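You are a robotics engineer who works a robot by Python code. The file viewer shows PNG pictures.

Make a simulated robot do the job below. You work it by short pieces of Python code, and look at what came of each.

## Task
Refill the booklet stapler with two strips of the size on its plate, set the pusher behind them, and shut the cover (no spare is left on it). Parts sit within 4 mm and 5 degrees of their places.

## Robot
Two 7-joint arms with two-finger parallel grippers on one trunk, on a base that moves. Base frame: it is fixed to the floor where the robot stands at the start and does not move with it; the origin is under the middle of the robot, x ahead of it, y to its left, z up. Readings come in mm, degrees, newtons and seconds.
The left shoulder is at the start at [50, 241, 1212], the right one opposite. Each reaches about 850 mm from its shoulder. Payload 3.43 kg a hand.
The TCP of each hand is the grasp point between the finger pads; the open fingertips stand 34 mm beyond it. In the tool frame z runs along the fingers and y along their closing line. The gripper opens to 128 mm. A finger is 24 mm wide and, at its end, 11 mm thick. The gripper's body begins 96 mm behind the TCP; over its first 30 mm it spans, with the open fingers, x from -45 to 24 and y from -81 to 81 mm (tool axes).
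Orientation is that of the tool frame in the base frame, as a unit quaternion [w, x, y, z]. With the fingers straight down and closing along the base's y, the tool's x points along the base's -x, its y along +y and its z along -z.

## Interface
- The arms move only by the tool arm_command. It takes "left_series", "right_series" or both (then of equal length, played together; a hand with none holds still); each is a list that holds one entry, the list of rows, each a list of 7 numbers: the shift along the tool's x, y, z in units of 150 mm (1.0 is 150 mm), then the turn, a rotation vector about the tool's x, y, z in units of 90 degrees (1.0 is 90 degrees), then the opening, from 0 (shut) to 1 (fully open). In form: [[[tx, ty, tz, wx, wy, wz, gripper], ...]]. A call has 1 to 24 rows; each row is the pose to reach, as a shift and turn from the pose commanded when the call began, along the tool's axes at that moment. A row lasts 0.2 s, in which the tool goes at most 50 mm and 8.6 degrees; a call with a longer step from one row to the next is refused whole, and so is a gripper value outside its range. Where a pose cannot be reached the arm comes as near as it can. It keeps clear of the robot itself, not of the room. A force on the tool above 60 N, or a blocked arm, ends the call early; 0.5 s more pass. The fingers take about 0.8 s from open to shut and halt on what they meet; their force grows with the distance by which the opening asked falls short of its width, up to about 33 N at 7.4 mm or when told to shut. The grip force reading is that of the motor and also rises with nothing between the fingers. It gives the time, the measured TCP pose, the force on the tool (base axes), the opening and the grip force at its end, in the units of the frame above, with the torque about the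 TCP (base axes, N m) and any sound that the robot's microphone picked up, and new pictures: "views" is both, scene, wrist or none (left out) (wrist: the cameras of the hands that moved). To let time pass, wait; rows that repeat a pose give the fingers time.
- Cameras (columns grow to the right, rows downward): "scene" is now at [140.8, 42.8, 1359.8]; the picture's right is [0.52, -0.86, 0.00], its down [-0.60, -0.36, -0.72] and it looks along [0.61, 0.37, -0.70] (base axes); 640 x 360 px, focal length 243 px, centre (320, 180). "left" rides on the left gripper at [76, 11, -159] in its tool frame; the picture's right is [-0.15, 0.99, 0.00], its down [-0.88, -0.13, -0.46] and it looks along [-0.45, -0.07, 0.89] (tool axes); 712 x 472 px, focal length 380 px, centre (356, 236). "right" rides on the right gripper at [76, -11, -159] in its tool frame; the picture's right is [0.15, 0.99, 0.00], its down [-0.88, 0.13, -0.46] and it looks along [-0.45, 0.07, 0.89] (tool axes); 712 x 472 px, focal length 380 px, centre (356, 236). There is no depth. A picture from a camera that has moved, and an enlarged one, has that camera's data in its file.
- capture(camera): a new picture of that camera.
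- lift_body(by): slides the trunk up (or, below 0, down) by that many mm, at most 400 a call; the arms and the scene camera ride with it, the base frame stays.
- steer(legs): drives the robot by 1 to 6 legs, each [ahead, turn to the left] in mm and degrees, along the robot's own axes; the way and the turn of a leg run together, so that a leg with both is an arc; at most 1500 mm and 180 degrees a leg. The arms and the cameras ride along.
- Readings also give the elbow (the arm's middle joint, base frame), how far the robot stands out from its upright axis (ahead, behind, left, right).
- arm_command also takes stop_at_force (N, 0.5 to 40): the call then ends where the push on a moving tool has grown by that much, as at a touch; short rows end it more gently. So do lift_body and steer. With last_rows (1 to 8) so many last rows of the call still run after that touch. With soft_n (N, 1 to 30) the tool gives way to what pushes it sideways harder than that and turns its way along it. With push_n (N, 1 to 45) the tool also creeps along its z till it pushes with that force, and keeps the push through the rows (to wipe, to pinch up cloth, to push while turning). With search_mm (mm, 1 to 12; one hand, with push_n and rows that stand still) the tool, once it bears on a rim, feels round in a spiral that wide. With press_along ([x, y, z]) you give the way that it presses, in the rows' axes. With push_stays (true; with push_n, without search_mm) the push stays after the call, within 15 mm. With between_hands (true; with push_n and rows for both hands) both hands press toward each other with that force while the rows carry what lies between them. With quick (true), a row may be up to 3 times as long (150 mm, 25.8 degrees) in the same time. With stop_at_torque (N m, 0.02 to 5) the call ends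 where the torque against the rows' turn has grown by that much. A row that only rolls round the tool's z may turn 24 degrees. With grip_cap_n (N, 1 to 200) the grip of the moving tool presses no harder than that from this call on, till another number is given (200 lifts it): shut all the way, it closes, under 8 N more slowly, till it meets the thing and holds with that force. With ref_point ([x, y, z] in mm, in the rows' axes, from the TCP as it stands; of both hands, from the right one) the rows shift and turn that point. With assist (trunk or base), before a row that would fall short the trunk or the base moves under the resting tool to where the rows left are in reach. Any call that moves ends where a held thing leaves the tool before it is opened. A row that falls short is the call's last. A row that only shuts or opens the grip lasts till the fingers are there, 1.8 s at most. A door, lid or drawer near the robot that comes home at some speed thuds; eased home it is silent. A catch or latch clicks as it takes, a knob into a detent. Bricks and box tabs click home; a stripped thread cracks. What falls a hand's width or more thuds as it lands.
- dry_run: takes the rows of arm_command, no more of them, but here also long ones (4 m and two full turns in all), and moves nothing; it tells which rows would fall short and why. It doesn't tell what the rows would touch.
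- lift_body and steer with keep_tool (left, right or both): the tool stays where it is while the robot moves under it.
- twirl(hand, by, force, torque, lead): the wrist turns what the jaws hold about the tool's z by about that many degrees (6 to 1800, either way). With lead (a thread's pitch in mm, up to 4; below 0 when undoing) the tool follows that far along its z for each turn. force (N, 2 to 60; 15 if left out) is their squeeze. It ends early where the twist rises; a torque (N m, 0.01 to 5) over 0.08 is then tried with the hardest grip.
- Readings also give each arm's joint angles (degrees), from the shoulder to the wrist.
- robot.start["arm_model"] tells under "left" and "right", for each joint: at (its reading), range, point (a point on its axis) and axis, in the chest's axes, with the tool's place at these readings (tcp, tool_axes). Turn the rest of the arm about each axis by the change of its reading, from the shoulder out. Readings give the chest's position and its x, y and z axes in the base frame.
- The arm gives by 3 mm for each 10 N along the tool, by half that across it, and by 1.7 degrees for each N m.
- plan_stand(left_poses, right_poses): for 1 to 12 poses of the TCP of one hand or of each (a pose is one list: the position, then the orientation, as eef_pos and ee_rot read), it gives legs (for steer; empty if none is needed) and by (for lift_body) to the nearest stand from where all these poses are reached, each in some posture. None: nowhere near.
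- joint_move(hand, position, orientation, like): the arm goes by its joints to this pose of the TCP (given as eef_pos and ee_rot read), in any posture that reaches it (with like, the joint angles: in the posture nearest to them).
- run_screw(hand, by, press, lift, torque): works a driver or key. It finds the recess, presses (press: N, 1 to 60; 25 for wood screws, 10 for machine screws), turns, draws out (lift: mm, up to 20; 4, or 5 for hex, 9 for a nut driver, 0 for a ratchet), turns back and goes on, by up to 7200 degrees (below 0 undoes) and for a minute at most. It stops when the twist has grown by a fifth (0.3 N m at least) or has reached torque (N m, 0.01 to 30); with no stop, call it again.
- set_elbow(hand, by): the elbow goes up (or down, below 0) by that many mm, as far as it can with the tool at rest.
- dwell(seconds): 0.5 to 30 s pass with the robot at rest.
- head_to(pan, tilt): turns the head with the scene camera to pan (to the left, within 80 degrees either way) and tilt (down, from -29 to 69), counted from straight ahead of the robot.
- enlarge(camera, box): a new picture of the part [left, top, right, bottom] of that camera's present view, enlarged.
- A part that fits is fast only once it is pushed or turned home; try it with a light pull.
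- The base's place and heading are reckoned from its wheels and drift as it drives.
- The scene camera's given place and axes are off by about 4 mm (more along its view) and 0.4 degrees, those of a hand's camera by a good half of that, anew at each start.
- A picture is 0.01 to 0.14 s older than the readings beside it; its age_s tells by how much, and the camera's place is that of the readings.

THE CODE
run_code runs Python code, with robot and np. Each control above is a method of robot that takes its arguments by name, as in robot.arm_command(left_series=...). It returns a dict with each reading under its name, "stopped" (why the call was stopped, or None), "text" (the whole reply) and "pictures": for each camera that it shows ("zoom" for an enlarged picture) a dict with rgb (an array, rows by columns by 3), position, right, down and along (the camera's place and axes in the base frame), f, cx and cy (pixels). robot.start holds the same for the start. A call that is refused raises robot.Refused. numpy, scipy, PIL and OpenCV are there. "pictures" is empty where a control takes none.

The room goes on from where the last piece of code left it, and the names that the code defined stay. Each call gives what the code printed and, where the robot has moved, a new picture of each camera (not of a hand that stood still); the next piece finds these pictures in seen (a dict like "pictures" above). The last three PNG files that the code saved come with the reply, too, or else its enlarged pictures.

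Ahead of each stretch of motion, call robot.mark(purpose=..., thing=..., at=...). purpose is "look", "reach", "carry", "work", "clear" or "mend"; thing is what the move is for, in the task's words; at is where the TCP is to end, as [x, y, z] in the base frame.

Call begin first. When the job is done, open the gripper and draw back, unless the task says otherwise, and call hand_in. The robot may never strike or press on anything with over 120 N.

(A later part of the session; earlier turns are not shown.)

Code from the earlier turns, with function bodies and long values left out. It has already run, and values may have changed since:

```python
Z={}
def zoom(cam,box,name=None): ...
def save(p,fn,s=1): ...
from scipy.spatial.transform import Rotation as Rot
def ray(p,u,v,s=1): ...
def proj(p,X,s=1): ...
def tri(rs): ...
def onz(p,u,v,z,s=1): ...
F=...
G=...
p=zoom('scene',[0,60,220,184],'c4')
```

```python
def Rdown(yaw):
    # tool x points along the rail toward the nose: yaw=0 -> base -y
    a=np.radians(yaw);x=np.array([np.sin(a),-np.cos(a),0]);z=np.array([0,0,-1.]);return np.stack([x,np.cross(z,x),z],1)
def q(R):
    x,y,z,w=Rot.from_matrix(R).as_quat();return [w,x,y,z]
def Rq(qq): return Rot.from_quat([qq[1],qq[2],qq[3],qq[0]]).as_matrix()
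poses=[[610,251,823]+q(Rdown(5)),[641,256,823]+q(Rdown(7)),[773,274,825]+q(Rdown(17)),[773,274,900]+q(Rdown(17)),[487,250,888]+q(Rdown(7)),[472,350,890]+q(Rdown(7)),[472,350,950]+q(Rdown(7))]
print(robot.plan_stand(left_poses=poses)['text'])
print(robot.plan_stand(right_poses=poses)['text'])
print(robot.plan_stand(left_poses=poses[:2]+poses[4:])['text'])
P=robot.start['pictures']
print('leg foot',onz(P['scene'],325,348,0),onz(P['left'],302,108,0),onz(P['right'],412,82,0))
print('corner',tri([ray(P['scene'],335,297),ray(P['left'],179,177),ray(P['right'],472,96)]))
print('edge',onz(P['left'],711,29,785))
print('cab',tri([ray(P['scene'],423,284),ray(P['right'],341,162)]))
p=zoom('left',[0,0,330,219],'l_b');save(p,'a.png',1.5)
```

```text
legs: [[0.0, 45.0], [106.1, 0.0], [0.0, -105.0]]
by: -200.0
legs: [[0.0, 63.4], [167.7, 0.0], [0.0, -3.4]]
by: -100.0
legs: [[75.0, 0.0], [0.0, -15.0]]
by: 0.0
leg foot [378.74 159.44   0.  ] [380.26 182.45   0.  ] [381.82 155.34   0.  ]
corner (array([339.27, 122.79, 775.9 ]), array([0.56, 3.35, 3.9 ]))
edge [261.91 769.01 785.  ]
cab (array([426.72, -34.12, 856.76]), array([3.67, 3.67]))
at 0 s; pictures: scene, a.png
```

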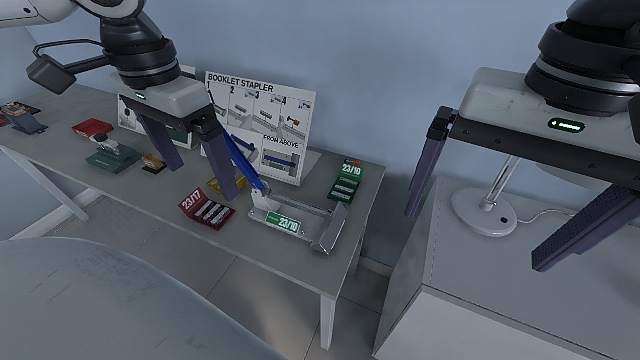

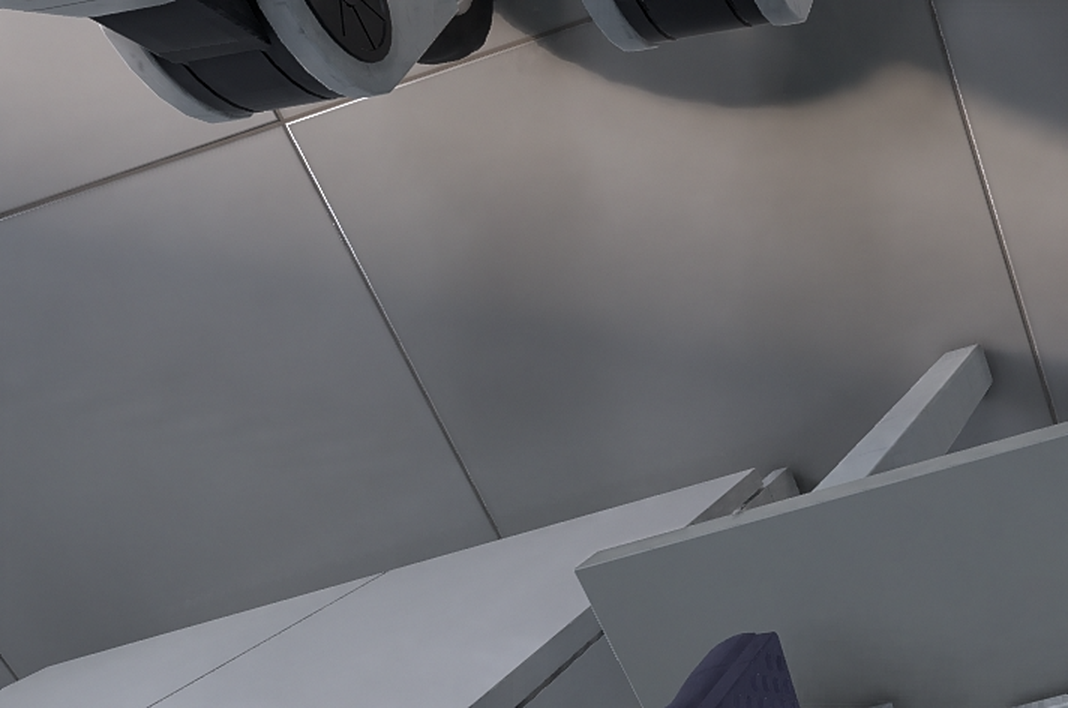

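```python
for uv in [(440,62),(490,20),(630,50),(800,22),(215,120),(385,95),(750,100)]:
    print(uv,[onz(Z['l_b'],*uv,z,1.5) for z in (0,150,300,600)])
print([onz(P['right'],u,0,z) for u in (100,356,600) for z in (0,250)])
AM=robot.start['arm_model']
def fk(side,th):
    m=AM[side];R=np.eye(3);t=np.zeros(3);pts=[]
    for i in range(7):
        a=np.array(m['axis'][i]);a/=np.linalg.norm(a);p=np.array(m['point'][i])
        pts.append(R@p+t)
        Ri=Rot.from_rotvec(a*np.radians(th[i]-m['at'][i])).as_matrix()
        t=t+R@(p-Ri@p);R=R@Ri
    return R@np.array(m['tcp'])+t,R@np.array(m['tool_axes']).T,np.array(pts)
p,R,pts=fk('left',AM['left']['at']);print(p,R,pts)
print(np.linalg.norm(pts[3]-pts[1]),np.linalg.norm(pts[5]-pts[3]))
for e in (2,10,20,30,45,60,90):
    th=list(AM['left']['at']);th[3]=e;pts=fk('left',th)[2];print(e,np.linalg.norm(pts[5]-pts[1]))
```

```text
(440, 62) [array([  70.39, -240.35,    0.  ]), array([  87.82, -166.62,  150.  ]), array([105.24, -92.89, 300.  ]), array([140.09,  54.58, 600.  ])]
(490, 20) [array([  46.13, -183.71,    0.  ]), array([  66.44, -116.71,  150.  ]), array([ 86.75, -49.7 , 300.  ]), array([127.37,  84.3 , 600.  ])]
(630, 50) [array([ 85.93, -69.33,   0.  ]), array([101.51, -15.92, 150.  ]), array([117.09,  37.48, 300.  ]), array([148.25, 144.3 , 600.  ])]
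(800, 22) [array([86.99, 86.17,  0.  ]), array([102.44, 121.09, 150.  ]), array([117.89, 156.02, 300.  ]), array([148.8 , 225.87, 600.  ])]
(215, 120) [array([  84.53, -461.61,    0.  ]), array([ 100.27, -361.58,  150.  ]), array([ 116.02, -261.55,  300.  ]), array([147.51, -61.48, 600.  ])]
(385, 95) [array([  87.87, -299.99,    0.  ]), array([ 103.22, -219.17,  150.  ]), array([ 118.57, -138.35,  300.  ]), array([149.26,  23.3 , 600.  ])]
(750, 100) [array([139.23,  24.89,   0.  ]), array([148.47,  67.1 , 150.  ]), array([157.72, 109.31, 300.  ]), array([176.2 , 193.72, 600.  ])]
[array([ 296.22, -794.8 ,    0.  ]), array([ 296.01, -649.76,  250.  ]), array([187.12, -54.03,   0.  ]), array([207.82, -51.01, 250.  ]), array([ 83.11, 652.1 ,   0.  ]), array([123.76, 519.73, 250.  ])]
[ 292.9  368.2 -109.5] [[-1. -0.  0.]
 [-0.  1. -0.]
 [-0. -0. -1.]] [[ 50.  176.8   0. ]
 [ 50.  241.2   0. ]
 [ 42.  328.9  29.7]
 [ 42.2 533.3 105.3]
 [129.5 490.4 118.1]
 [292.7 368.3 126.5]
 [292.8 368.3  71.5]]
310.59835801240155 300.70698362359326
2 610.60075159958
10 611.1602569997671
20 607.6746748614918
30 599.5655640693602
45 578.8774168415289
60 548.2877619471095
90 459.6607116970812
at 0 s; pictures: none, as the robot has not moved
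```

```python
p=zoom('scene',[400,110,640,245],'s_l');save(p,'a.png',2)
p=zoom('scene',[400,0,640,135],'s_l2');save(p,'b.png',2)
print(onz(P['scene'],485,210,857),onz(P['right'],262,293,870))
for z in (900,1000,1100,1150,1200): print(z,onz(P['scene'],514,158,z),onz(P['scene'],585,190,z))
for z in (1200,1250,1300): print(z,onz(P['scene'],70,237,z),onz(P['scene'],200,295,z),onz(P['scene'],280,355,z))
```

```text
[ 708.93 -120.39  857.  ] [ 621.26 -122.12  870.  ]
900 [ 923.36 -160.33  900.  ] [ 867.95 -322.    900.  ]
1000 [ 753.17 -116.15 1000.  ] [ 709.8  -242.66 1000.  ]
1100 [ 582.97  -71.98 1100.  ] [ 551.66 -163.32 1100.  ]
1150 [ 497.87  -49.89 1150.  ] [ 472.59 -123.65 1150.  ]
1200 [ 412.77  -27.8  1200.  ] [ 393.51  -83.98 1200.  ]
1200 [ 129.49  257.74 1200.  ] [ 152.03  138.54 1200.  ] [ 153.4    75.76 1200.  ]
1250 [ 133.03  190.48 1250.  ] [ 148.52  108.58 1250.  ] [ 149.46   65.45 1250.  ]
1300 [ 136.57  123.23 1300.  ] [ 145.     78.63 1300.  ] [ 145.51   55.13 1300.  ]
at 0 s; pictures: a.png, b.png
```

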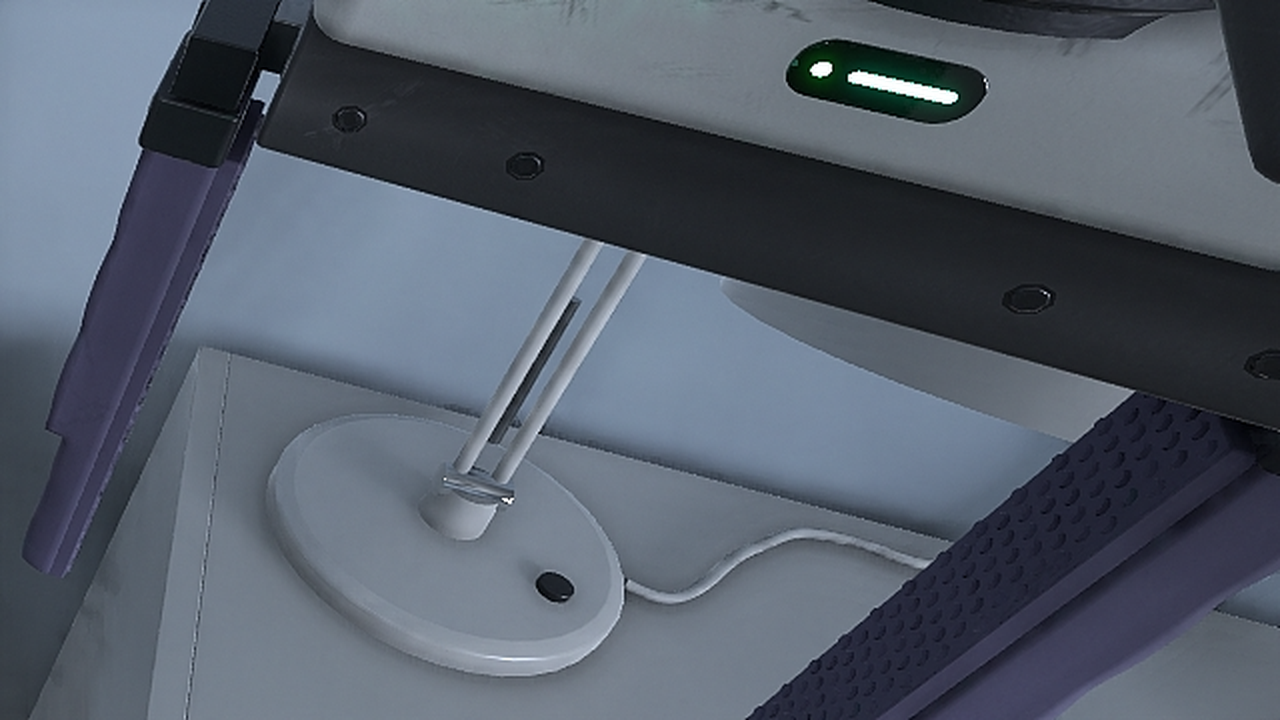

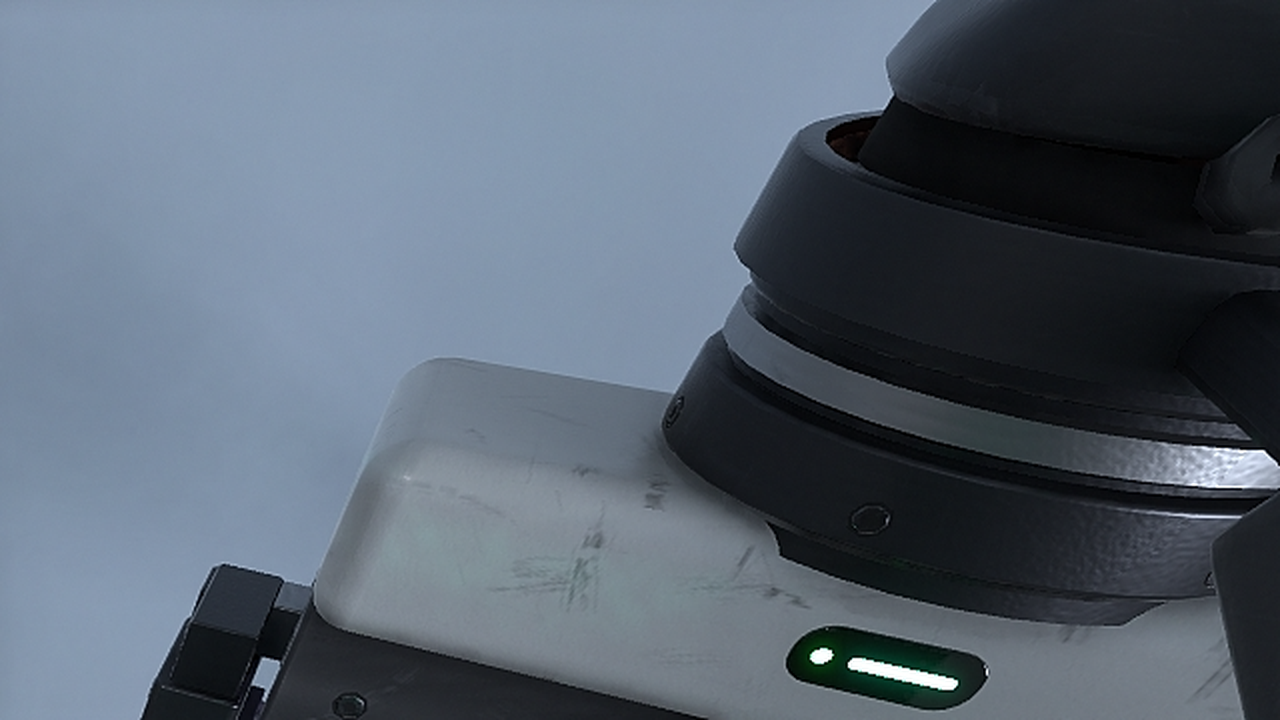

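```python
from scipy.spatial.transform import Slerp
from scipy.interpolate import PchipInterpolator
S=dict(robot.start)
def upd(r,show=True,side='left'):
    S.update({k:v for k,v in r.items() if k!='pictures'})
    if show:
        R=Rq(S[side+'_ee_rot'])
        print('t',S['clock'],'stopped',r['stopped'],'pos',np.array(S[side+'_eef_pos']),'yaw %.2f'%np.degrees(np.arctan2(R[0,0],-R[1,0])),'z',np.round(R[:,2],4).tolist(),'F',S[side+'_force'],'T',S[side+'_ft_torque'],'w',S[side+'_grip_width'],'gf',S[side+'_grip_force'])
        print('   J',S[side+'_joint angles'],'elbow',S[side+'_elbow'],'chest',S['chest position'])
        known=set(robot.start.keys())
        for k,v in r.items():
            if k not in known: print('   ',k,v)
    return r
def pose(side='left'): return np.array(S[side+'_eef_pos'],float),Rq(S[side+'_ee_rot'])
def torows(ps,Rs,gs,base):
    p0,R0=base
    return [list(map(float,list(R0.T@(p-p0)/150)+list(Rot.from_matrix(R0.T@R).as_rotvec()/(np.pi/2))+[np.clip(g/128,0,1)])) for p,R,g in zip(ps,Rs,gs)]
def bez(cp,t):
    cp=[np.array(c,float) for c in cp]
    while len(cp)>1: cp=[a*(1-t)+b*t for a,b in zip(cp[:-1],cp[1:])]
    return cp[0]
def path(cps,R1,g1,n,side='left',base=None,g0=None,rspan=(0,1)):
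    # Bezier curve from the present pose, eased along its length
    p0,R0=base or pose(side)
    if g0 is None: g0=g1
    T=np.linspace(0,1,400);C=np.array([bez([p0]+list(cps),t) for t in T])
    L=np.r_[0,np.cumsum(np.linalg.norm(np.diff(C,axis=0),axis=1))]+T*1e-6
    u=np.arange(1,n+1)/n;s=0.4*u+0.6*(3*u**2-2*u**3)
    ps=np.stack([np.interp(s*L[-1],L,C[:,i]) for i in range(3)],1)
    sr=np.clip((s-rspan[0])/(rspan[1]-rspan[0]),0,1)
    Rs=Slerp([0,1],Rot.from_matrix([R0,R1]))(sr).as_matrix()
    return torows(ps,Rs,g0+(g1-g0)*np.clip(u*1.5,0,1),(p0,R0))
rows=path([[240,-170,1135]],pose('right')[1],128,7,'right')
print(robot.dry_run(right_series=[rows])['text'])
robot.mark(purpose='clear',thing='idle right hand, clear of the lamp before the drive',at=[240,-170,1135])
r=upd(robot.arm_command(right_series=[rows]),side='right')
print(r['text'])
```

```text
every row is in reach
t 1.9 stopped None pos [ 240.1 -168.1 1132.7] yaw -90.00 z [0.0, 0.002, -1.0] F [0.3, -0.1, -0.1] T [0.01, 0.0, 0.0] w 127.9 gf 0.0
   J [113.8, 48.9, -73.1, 137.8, -53.2, 100.2, -85.3] elbow [244.2, -462.3, 1305.2] chest [1.1, 1.0, 1211.1]
    right joints allow a turn about the tool's z of [0.0, -90.0]
clock: 1.9
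left_eef_pos: [292.5, 368.1, 1102.7]
left_ee_rot: [0.002, -0.001, 1.0, -0.001]
left_force: [-0.8, -0.9, 0.1]
left_ft_torque: [-0.02, -0.01, 0.01]
left_grip_width: 128.0
left_grip_force: 0.1
left_joint angles: [15.1, 109.4, 3.0, 128.3, 116.3, -92.4, 36.9]
left_elbow: [40.7, 531.4, 1317.7]
right_eef_pos: [240.1, -168.1, 1132.7]
right_ee_rot: [0.0, 0.0, 1.0, 0.001]
right_force: [0.3, -0.1, -0.1]
right_ft_torque: [0.01, 0.0, 0.0]
right_grip_width: 127.9
right_grip_force: 0.0
right_joint angles: [113.8, 48.9, -73.1, 137.8, -53.2, 100.2, -85.3]
right_elbow: [244.2, -462.3, 1305.2]
right joints allow a turn about the tool's z of: [0.0, -90.0]
trunk travel left (down, up): [-383.0, 18.0]
robot x, y, heading: [1.7, -2.0, 0.1]
stands out: [341.0, 280.0, 606.0, 528.0]
chest position: [1.1, 1.0, 1211.1]
chest axes: [[1.0, 0.0, -0.0001], [0.0, 1.0, -0.0001], [0.0001, 0.0001, 1.0]]
head pan, tilt: [31.2, 44.3]
at 2 s; pictures: scene, right
```

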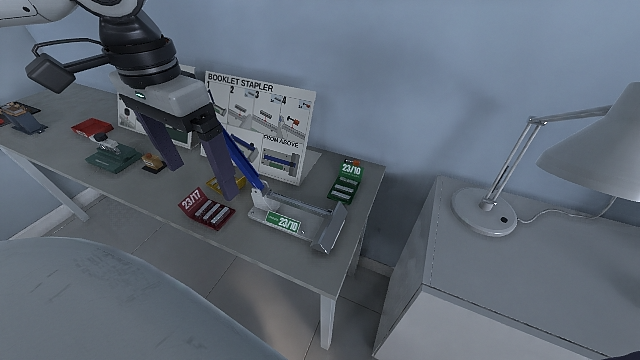

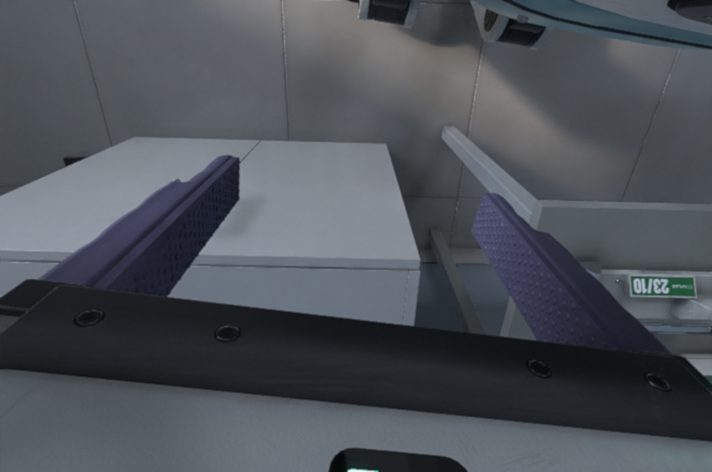

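```python
robot.mark(purpose='reach',thing='23/10 staple strip',at=[505,262,1103])
r=upd(robot.steer(legs=[[130,-15]]))
print(r['text'])
```

```text
t 3.6 stopped None pos [ 507.6  260.1 1102.1] yaw -105.51 z [0.0, 0.0, -1.0] F [-0.5, 0.0, -0.8] T [-0.01, 0.0, 0.0] w 128.0 gf 0.0
   J [15.3, 109.3, 2.8, 128.2, 116.3, -92.5, 36.8] elbow [307.2, 490.0, 1313.7] chest [125.1, -16.1, 1210.8]
clock: 3.6
left_eef_pos: [507.6, 260.1, 1102.1]
left_ee_rot: [0.0, 0.135, 0.991, 0.0]
left_force: [-0.5, 0.0, -0.8]
left_ft_torque: [-0.01, 0.0, 0.0]
left_grip_width: 128.0
left_grip_force: 0.0
left_joint angles: [15.3, 109.3, 2.8, 128.2, 116.3, -92.5, 36.8]
left_elbow: [307.2, 490.0, 1313.7]
right_eef_pos: [311.4, -244.6, 1134.1]
right_ee_rot: [-0.001, 0.137, 0.991, 0.0]
right_force: [-0.3, 0.8, -0.4]
right_ft_torque: [0.01, 0.02, 0.01]
right_grip_width: 127.9
right_grip_force: 0.1
right_joint angles: [113.7, 48.9, -73.0, 137.6, -53.2, 100.3, -85.4]
right_elbow: [235.4, -529.3, 1303.4]
trunk travel left (down, up): [-382.0, 19.0]
robot x, y, heading: [125.2, -15.7, -15.5]
stands out: [341.0, 280.0, 605.0, 528.0]
chest position: [125.1, -16.1, 1210.8]
chest axes: [[0.9633, -0.2685, -0.0006], [0.2685, 0.9633, 0.0002], [0.0005, -0.0004, 1.0]]
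head pan, tilt: [31.2, 44.4]
at 4 s; pictures: scene, right, left
```

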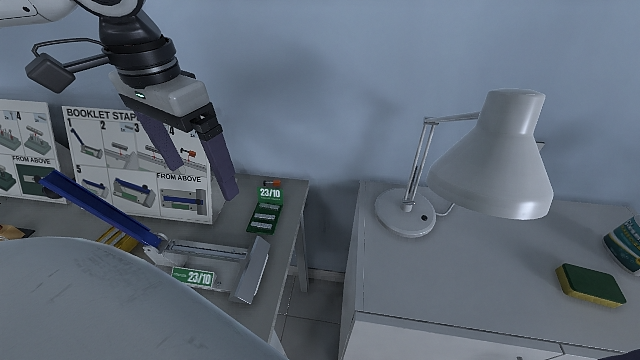

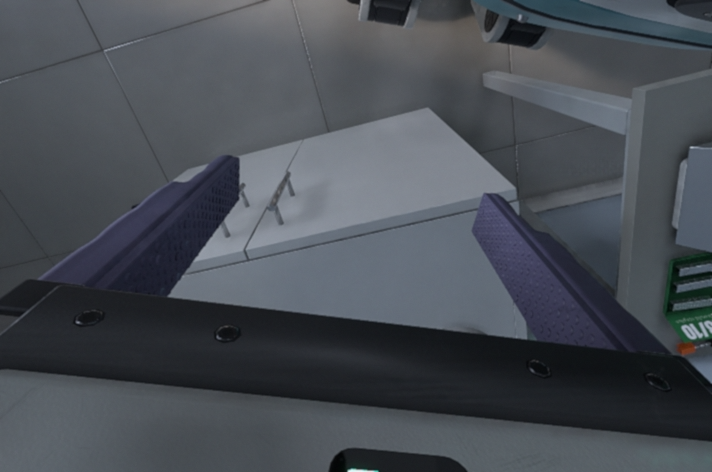

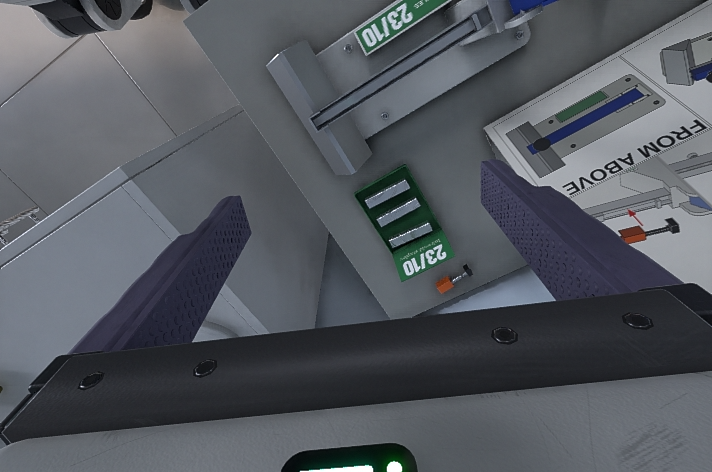

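```python
def zoom(cam,box,name=None):
    r=robot.enlarge(camera=cam,box=[float(b) for b in box])
    p=dict(r['pictures']['zoom']);p['cam']=cam
    if cam!='scene': p['tp'],p['tR']=pose(cam)
    if name: Z[name]=p
    return p
p=zoom('left',[300,0,530,152],'A_st');save(p,'a.png',2)
p=zoom('left',[320,160,530,299],'A_g');save(p,'b.png',2)
p=zoom('scene',[140,215,275,291],'B_st');save(p,'c.png',2)
p=Z['A_g'];print(p['tR'].T@(p['position']-p['tp']),[np.round(p['tR'].T@p[k],4).tolist() for k in('right','down','along')])
```

```text
[  77.45   10.57 -160.5 ] [[-0.1452, 0.9894, 0.0014], [-0.8808, -0.1287, -0.4557], [-0.4506, -0.0674, 0.8902]]
at 4 s; pictures: a.png, b.png, c.png
```

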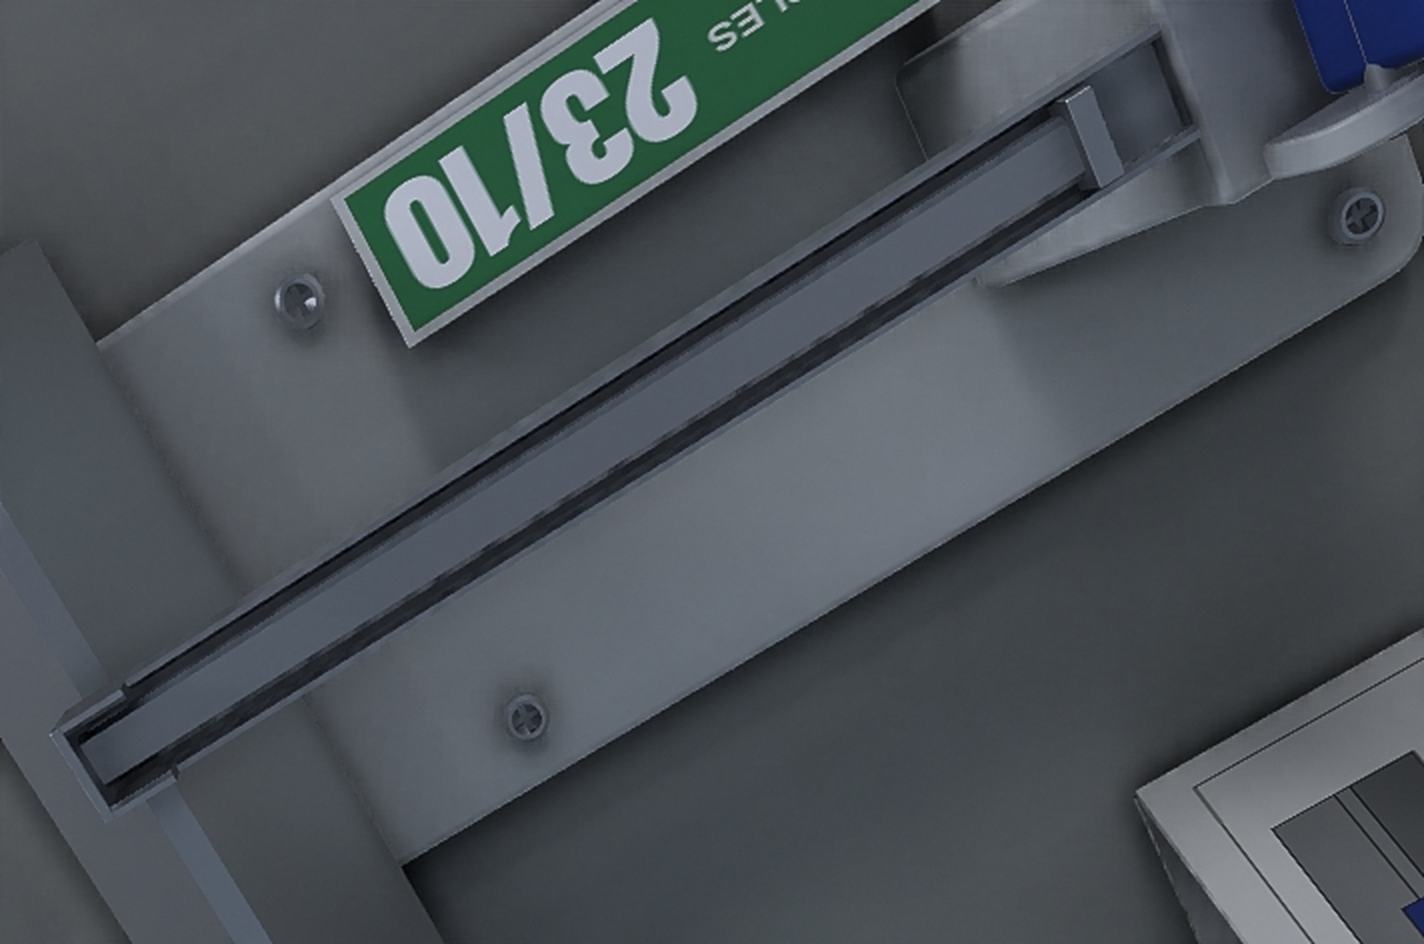

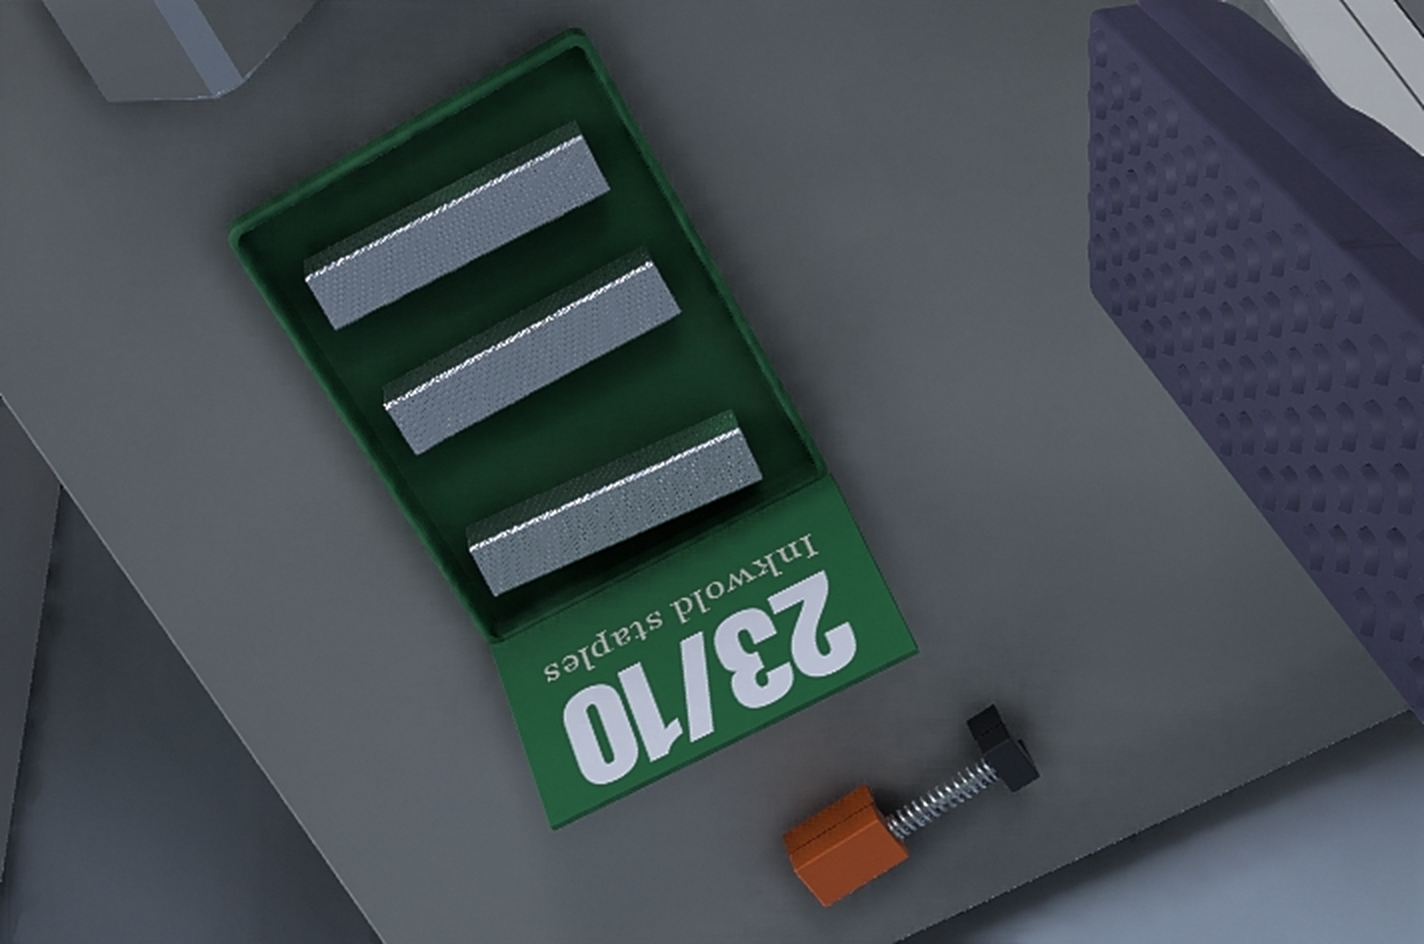

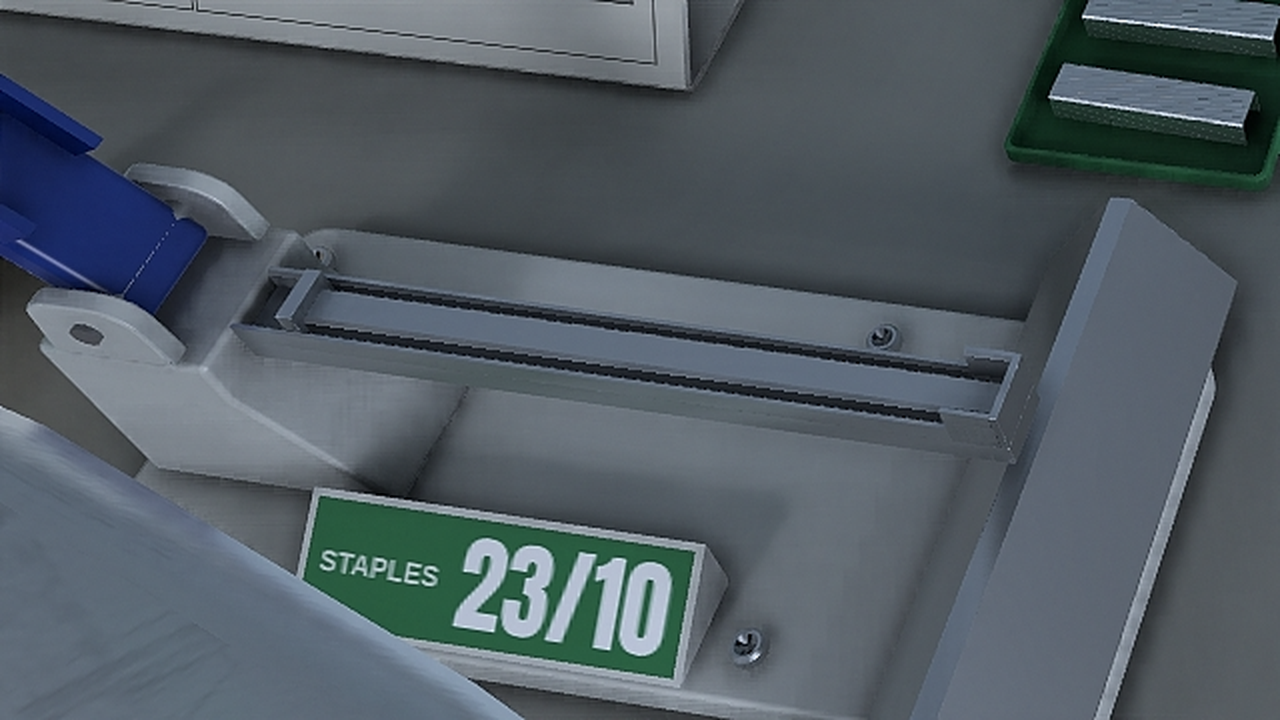

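```python
p=zoom('scene',[215,176,320,235],'B_g');save(p,'a.png',2)
p=zoom('scene',[20,160,190,256],'B_cov');save(p,'b.png',2)
p=zoom('scene',[55,100,215,225],'B_card');save(p,'c.png',2)
```

```text
at 4 s; pictures: a.png, b.png, c.png
```

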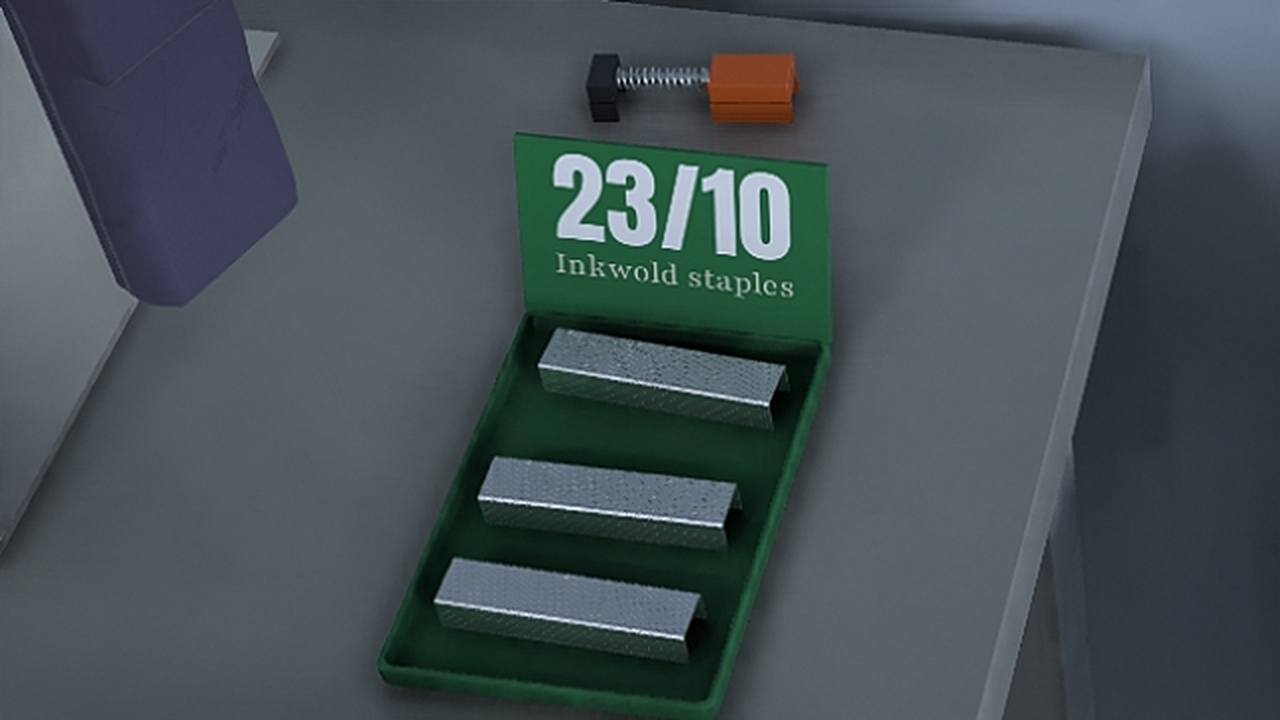

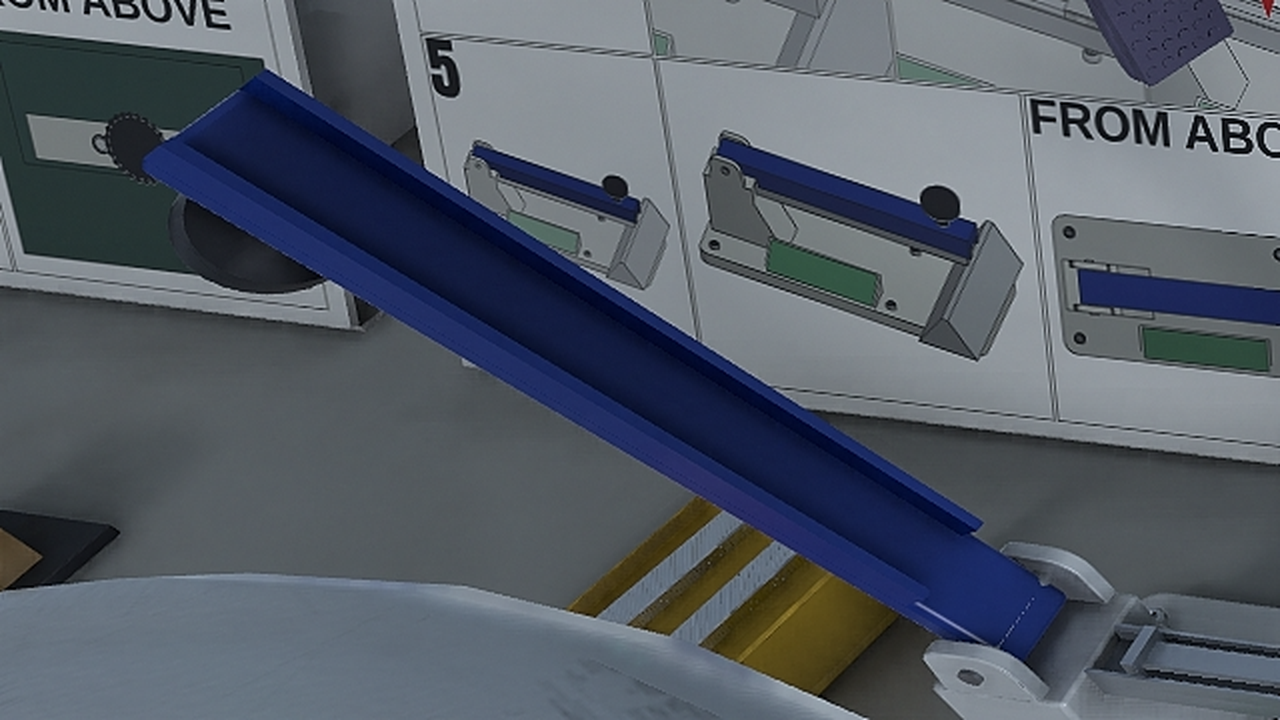

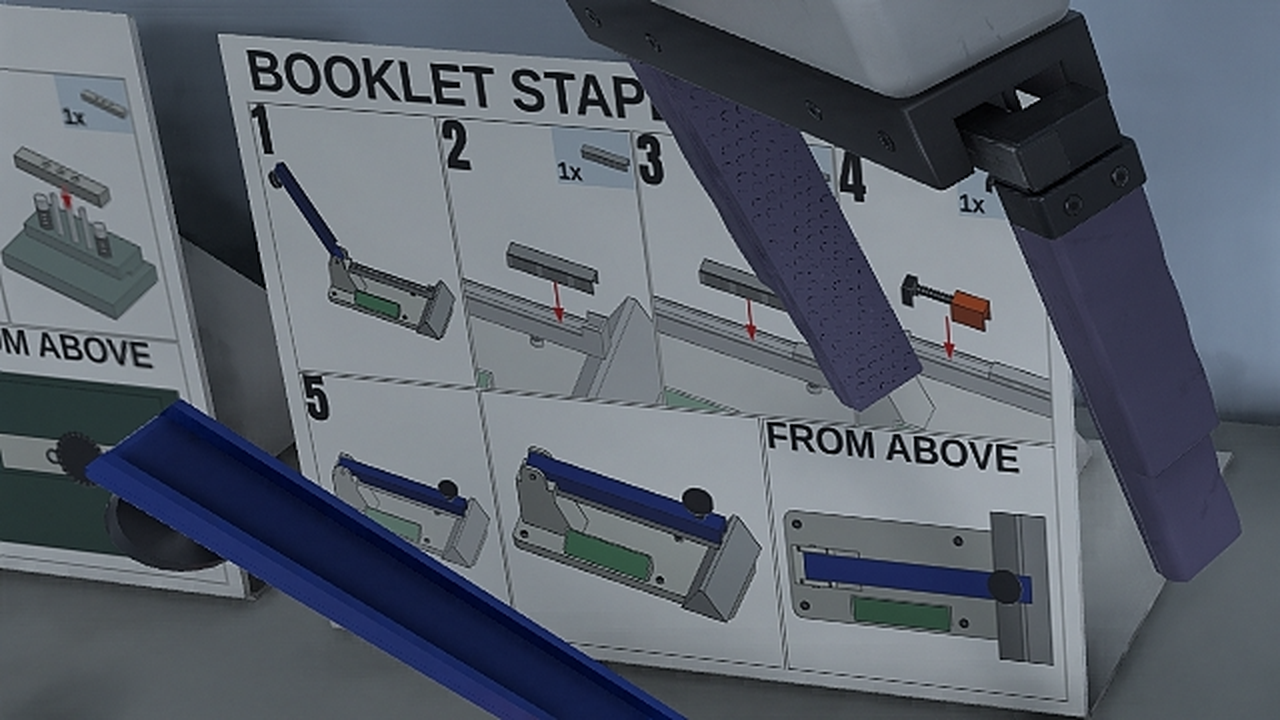

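```python
r=robot.capture(camera='left');print(r.keys(),r['text']);print(r['pictures']['left']['position'],seen['left']['position'],Z['A_g']['position'])
from scipy.optimize import least_squares
for k,c in dict(s_st='scene',l_st='left',r_st='right',g='scene',r_g='right',s_cov='scene',l_cov='left',s_pu='scene').items(): Z[k]['cam']=c;Z[k]['shot']='0'+c
for k in ('A_st','A_g'):Z[k]['shot']='1left'
for k in ('B_st','B_g','B_cov'):Z[k]['shot']='1scene'
OBS=[]
def add(pic,**kw):
    for k,uv in kw.items(): OBS.append((k,pic,uv))
for k,v in F.items():
    for c,uv in zip(['s_st','l_st','r_st'],v):
        if uv and k not in('stopFF','noseNb','wallNback'): OBS.append((k,c,uv))
for k,v in G.items():
    for c,uv in zip(['g','r_g'],v): OBS.append((k,c,uv))
add('s_st',stopFF=(368,150));add('l_st',stopFF=(1071,564))
add('g',s1NL=(395,564),s1FL=(415,532),s2NL=(440,484),s2FL=(459,452),oFL=(689,135),oFR=(767,147),oNR=(761,176),oNL=(682,164),kFL=(573,115),kFR=(595,118),lidL=(523,157),lidR=(823,238))
add('A_st',screw1=(299,302),pTR=(409,348),pBR=(331,198),noseN=(52,735),noseF=(106,821),stopNF=(1063,101),stopFF=(1100,189),screw3=(526,719),screw4=(1362,215))
add('A_g',s1NR=(305,278),s1FR=(335,330),s1NL=(582,135),s1FL=(610,188),s2NR=(384,405),s2FR=(415,456),s2NL=(652,261),s2FL=(681,311),s3NR=(469,548),s3FR=(494,597),s3NL=(739,428),s3FL=(762,478),oFR=(827,907),oFL=(909,856),oNR=(795,868),oNL=(880,817),kFL=(1040,776),kFR=(1015,792),lidL=(919,651),lidR=(553,830),oNRb=(783,837),kNLb=(993,704))
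add('B_st',screw1=(747,644),pTR=(705,544),pTL=(314,488),pBR=(681,687),pin=(86,334),noseN=(996,419),noseF=(1021,353),stopNF=(290,319),stopFF=(321,272),screw3=(882,335))
add('B_g',s1NL=(434,601),s1FL=(454,558),s1FR=(701,594),s1NR=(685,640),s2NL=(478,498),s2FL=(495,457),s2FR=(738,484),s2NR=(724,526),s3NL=(538,366),s3FL=(556,328),s3FR=(786,366),s3NR=(770,404),oFL=(713,55),oFR=(794,54),oNR=(793,87),oNL=(709,88),kFL=(594,54),kFR=(619,54),lidL=(514,133),lidR=(828,164),oNRb=(794,122),kNLb=(594,122),s1b=(688,662),s3b=(773,429))
def corr(p,cp,sp,dp):
    A=np.stack([p['right'],p['down'],p['along']],1)
    o=np.array(p['position'])+A@cp[:3]+sp[:3]
    A=Rot.from_rotvec(np.radians(sp[3:])).as_matrix()@A@Rot.from_rotvec(np.radians(cp[3:])).as_matrix()
    if p.get('shot','x')[0]=='0':
        Rz=Rot.from_euler('z',dp[2],degrees=True).as_matrix();o=Rz@o+[dp[0],dp[1],0];A=Rz@A
    return dict(p,position=o,right=A[:,0],down=A[:,1],along=A[:,2])
CAMS=['scene','left','right'];CS={'scene':[3,3,5,.3,.3,.3],'left':[1.7,1.7,3,.18,.18,.18],'right':[1.7,1.7,3,.18,.18,.18]}
LEVEL=[[f's{i}{c}' for i in (1,2,3) for c in('NL','NR','FL','FR')],['screw1','screw2','screw3'],['pTL','pTR'],['pBL','pBR']]
EXTRA=[]
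def bundle(show=True):
    global PT,CP,SP,DP
    names=sorted({k for k,_,_ in OBS if sum(o[0]==k for o in OBS)>1});shots=sorted({Z[c]['shot'] for _,c,_ in OBS})
    ob=[o for o in OBS if o[0] in names];pics=sorted({c for _,c,_ in ob})
    X0=np.array([tri([ray(Z[c],*uv,2) for k,c,uv in ob if k==n])[0] for n in names])
    def un(x):
        return {c:x[6*i:6*i+6] for i,c in enumerate(CAMS)},x[18:21],{s:x[21+6*i:27+6*i] for i,s in enumerate(shots)},dict(zip(names,x[21+6*len(shots):].reshape(-1,3)))
    def res(x):
        cp,dp,sp,X=un(x);out=[]
        for c in pics:
            pc=corr(Z[c],cp[Z[c]['cam']],sp[Z[c]['shot']],dp);oo=[o for o in ob if o[1]==c]
            out.append(((proj(pc,np.array([X[o[0]] for o in oo]),2)-np.array([o[2] for o in oo]))/1.3).ravel())
        for c in CAMS: out.append(cp[c]/CS[c])
        out.append(dp/[2,2,.3])
        for s in shots: out.append(sp[s]/[.25,.25,.25,.04,.04,.04])
        for L in LEVEL:
            z=np.array([X[n][2] for n in L if n in X]);out.append((z-z.mean())/.15)
        for f in EXTRA: out.append(np.ravel(f(cp,X)))
        return np.concatenate(out)
    s=least_squares(res,np.r_[np.zeros(21+6*len(shots)),X0.ravel()],loss='soft_l1',f_scale=2)
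    CP,DP,SP,PT=un(s.x);sd=un(np.sqrt(np.diag(np.linalg.pinv(s.jac.T@s.jac))))
    print('rms',np.sqrt(np.mean(s.fun**2)),'max',np.abs(s.fun).max())
    order=[o for c in pics for o in ob if o[1]==c]
    for i,o in enumerate(order):
        if np.abs(s.fun[2*i:2*i+2]).max()>2.3: print('  big',o,s.fun[2*i:2*i+2])
    for c in CAMS: print(c,CP[c],sd[0][c])
    print('drift',DP)
    for k in shots: print(k,SP[k])
    if show:
        for n in names:
            if show is True or any(n.startswith(a) for a in show): print(n,PT[n],sd[3][n])
def C(name):
    p=Z[name];return corr(p,CP[p['cam']],SP.get(p.get('shot'),np.zeros(6)),DP)
bundle()
```

```text
dict_keys(['stopped', 'text', 'taken', 'pictures']) taken
[ 435.8  291.  1262.6] [ 435.8  291.  1262.6] [ 435.8  291.  1262.6]
rms 0.5288522168248857 max 2.4243166673215035
  big ('oNR', 'A_g', (795, 868)) [-0.03  2.42]
scene [-1.17  0.2  -2.47  0.1   0.03  0.36] [1.48 1.61 2.12 0.12 0.11 0.11]
left [-0.59 -0.86 -1.12  0.1  -0.09 -0.06] [1.65 1.37 2.05 0.1  0.14 0.12]
right [ 0.19  1.19  2.17 -0.03  0.01  0.04] [1.5  1.4  2.06 0.11 0.12 0.12]
drift [-0.7  -0.56  0.1 ]
0left [-0.08 -0.08 -0.02 -0.02  0.02 -0.  ]
0right [ 0.03  0.01 -0.    0.   -0.   -0.  ]
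0scene [ 0.04  0.06  0.03  0.02  0.   -0.01]
1left [ 0.07  0.05  0.02  0.01 -0.01  0.  ]
1scene [-0.06 -0.04 -0.03 -0.02 -0.    0.  ]
kFL [779.98 324.48 792.92] [3.26 2.4  3.76]
kFR [782.22 318.42 792.46] [3.27 2.38 3.76]
kNLb [767.4  321.15 779.83] [3.22 2.39 3.87]
lidL [713.74 308.3  832.39] [2.76 2.2  3.43]
lidR [724.23 229.11 832.19] [2.77 1.89 3.4 ]
noseF [494.22 219.27 863.32] [1.77 1.67 3.12]
noseFb [492.79 232.92 863.18] [1.82 1.73 3.16]
noseN [477.9  217.21 863.09] [1.74 1.66 3.12]
oFL [788.04 292.49 793.41] [3.28 2.26 3.74]
oFR [794.56 271.69 792.83] [3.3  2.17 3.73]
oNL [777.44 289.61 791.45] [3.21 2.23 3.74]
oNR [783.55 268.22 791.31] [3.25 2.15 3.76]
oNRb [781.99 268.17 779.78] [3.26 2.16 3.85]
pBL [411.26 394.08 792.37] [1.8  2.45 3.45]
pBR [423.8  291.11 792.34] [1.74 1.97 3.44]
pTL [437.62 397.31 812.11] [1.81 2.45 3.34]
pTR [450.51 294.26 812.08] [1.76 1.98 3.34]
pin [438.56 433.49 868.43] [1.8  2.57 3.06]
s1FL [617.48 285.69 791.27] [2.29 2.06 3.55]
s1FR [623.34 225.77 791.3 ] [2.29 1.82 3.55]
s1NL [605.3  284.57 791.29] [2.24 2.05 3.55]
s1NR [610.83 224.48 791.27] [2.23 1.81 3.55]
s1b [610.64 224.52 782.55] [2.38 1.91 3.78]
s2FL [647.23 289.64 791.27] [2.43 2.1  3.55]
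s2FR [654.97 230.07 791.31] [2.44 1.86 3.55]
s2NL [634.93 288.1  791.28] [2.37 2.09 3.55]
s2NR [642.55 228.29 791.28] [2.38 1.85 3.55]
s3FL [688.54 292.87 791.32] [2.64 2.15 3.55]
s3FR [692.06 232.68 791.29] [2.63 1.9  3.55]
s3NL [676.02 291.94 791.26] [2.57 2.13 3.55]
s3NR [679.61 231.8  791.26] [2.57 1.89 3.55]
s3b [678.99 231.84 783.14] [2.82 2.02 3.9 ]
screw1 [436.18 279.47 795.52] [1.74 1.93 3.44]
screw2 [415.9  445.08 795.55] [1.85 2.71 3.45]
screw3 [519.63 289.72 795.59] [1.94 2.01 3.45]
stopFF [470.82 397.51 860.35] [1.81 2.41 3.1 ]
stopNF [457.64 395.9  860.39] [1.78 2.4  3.09]
at 4 s; pictures: none, as the robot has not moved
```

```python
tgt=np.array([614.2,255.1,862]);Rt=Rdown(5.4)
rows=path([[610,255,1020],tgt],Rt,22,18,g0=128)
print(robot.dry_run(left_series=[rows])['text'])
robot.mark(purpose='reach',thing='first 23/10 staple strip',at=[614,255,820])
r=upd(robot.arm_command(left_series=[rows]))
def zat(cam,X,w,name,shot,fn=None):
    p0=robot.capture(camera=cam)['pictures'][cam];u,v=proj(p0,X);H,W=p0['rgb'].shape[:2];h=w*H/W
    u=np.clip(u,w/2,W-w/2);v=np.clip(v,h/2,H-h/2)
    p=zoom(cam,[u-w/2,v-h/2,u+w/2,v+h/2],name);p['shot']=shot+cam;p['tp'],p['tR']=pose();p['w']=S['left_grip_width']
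    if fn: save(p,fn,2)
    return p
p=zat('left',[614,255,791],220,'C_g','2','a.png')
print(p['tR'].T@(p['position']-p['tp']),[np.round(p['tR'].T@p[k],4).tolist() for k in('right','down','along')])
zat('left',[470,290,840],330,'C_st','2','b.png')
zat('scene',[614,255,810],105,'D_g','2','c.png');
```

```text
every row is in reach
t 7.6 stopped None pos [613.3 257.  862.1] yaw 5.43 z [0.0, -0.0, -1.0] F [-0.3, 0.9, -0.1] T [0.01, 0.01, 0.01] w 22.0 gf 0.0
   J [-50.3, 129.2, 10.1, 107.1, 106.8, -40.5, 141.9] elbow [461.3, 387.6, 1324.5] chest [125.1, -15.8, 1210.8]
    left joints allow a turn about the tool's z of [310.0, -50.0]
[  77.79   10.11 -159.7 ] [[-0.1469, 0.9891, 0.0005], [-0.8805, -0.1304, -0.4557], [-0.4507, -0.0674, 0.8901]]
at 8 s; pictures: scene, left, a.png, b.png, c.png
```

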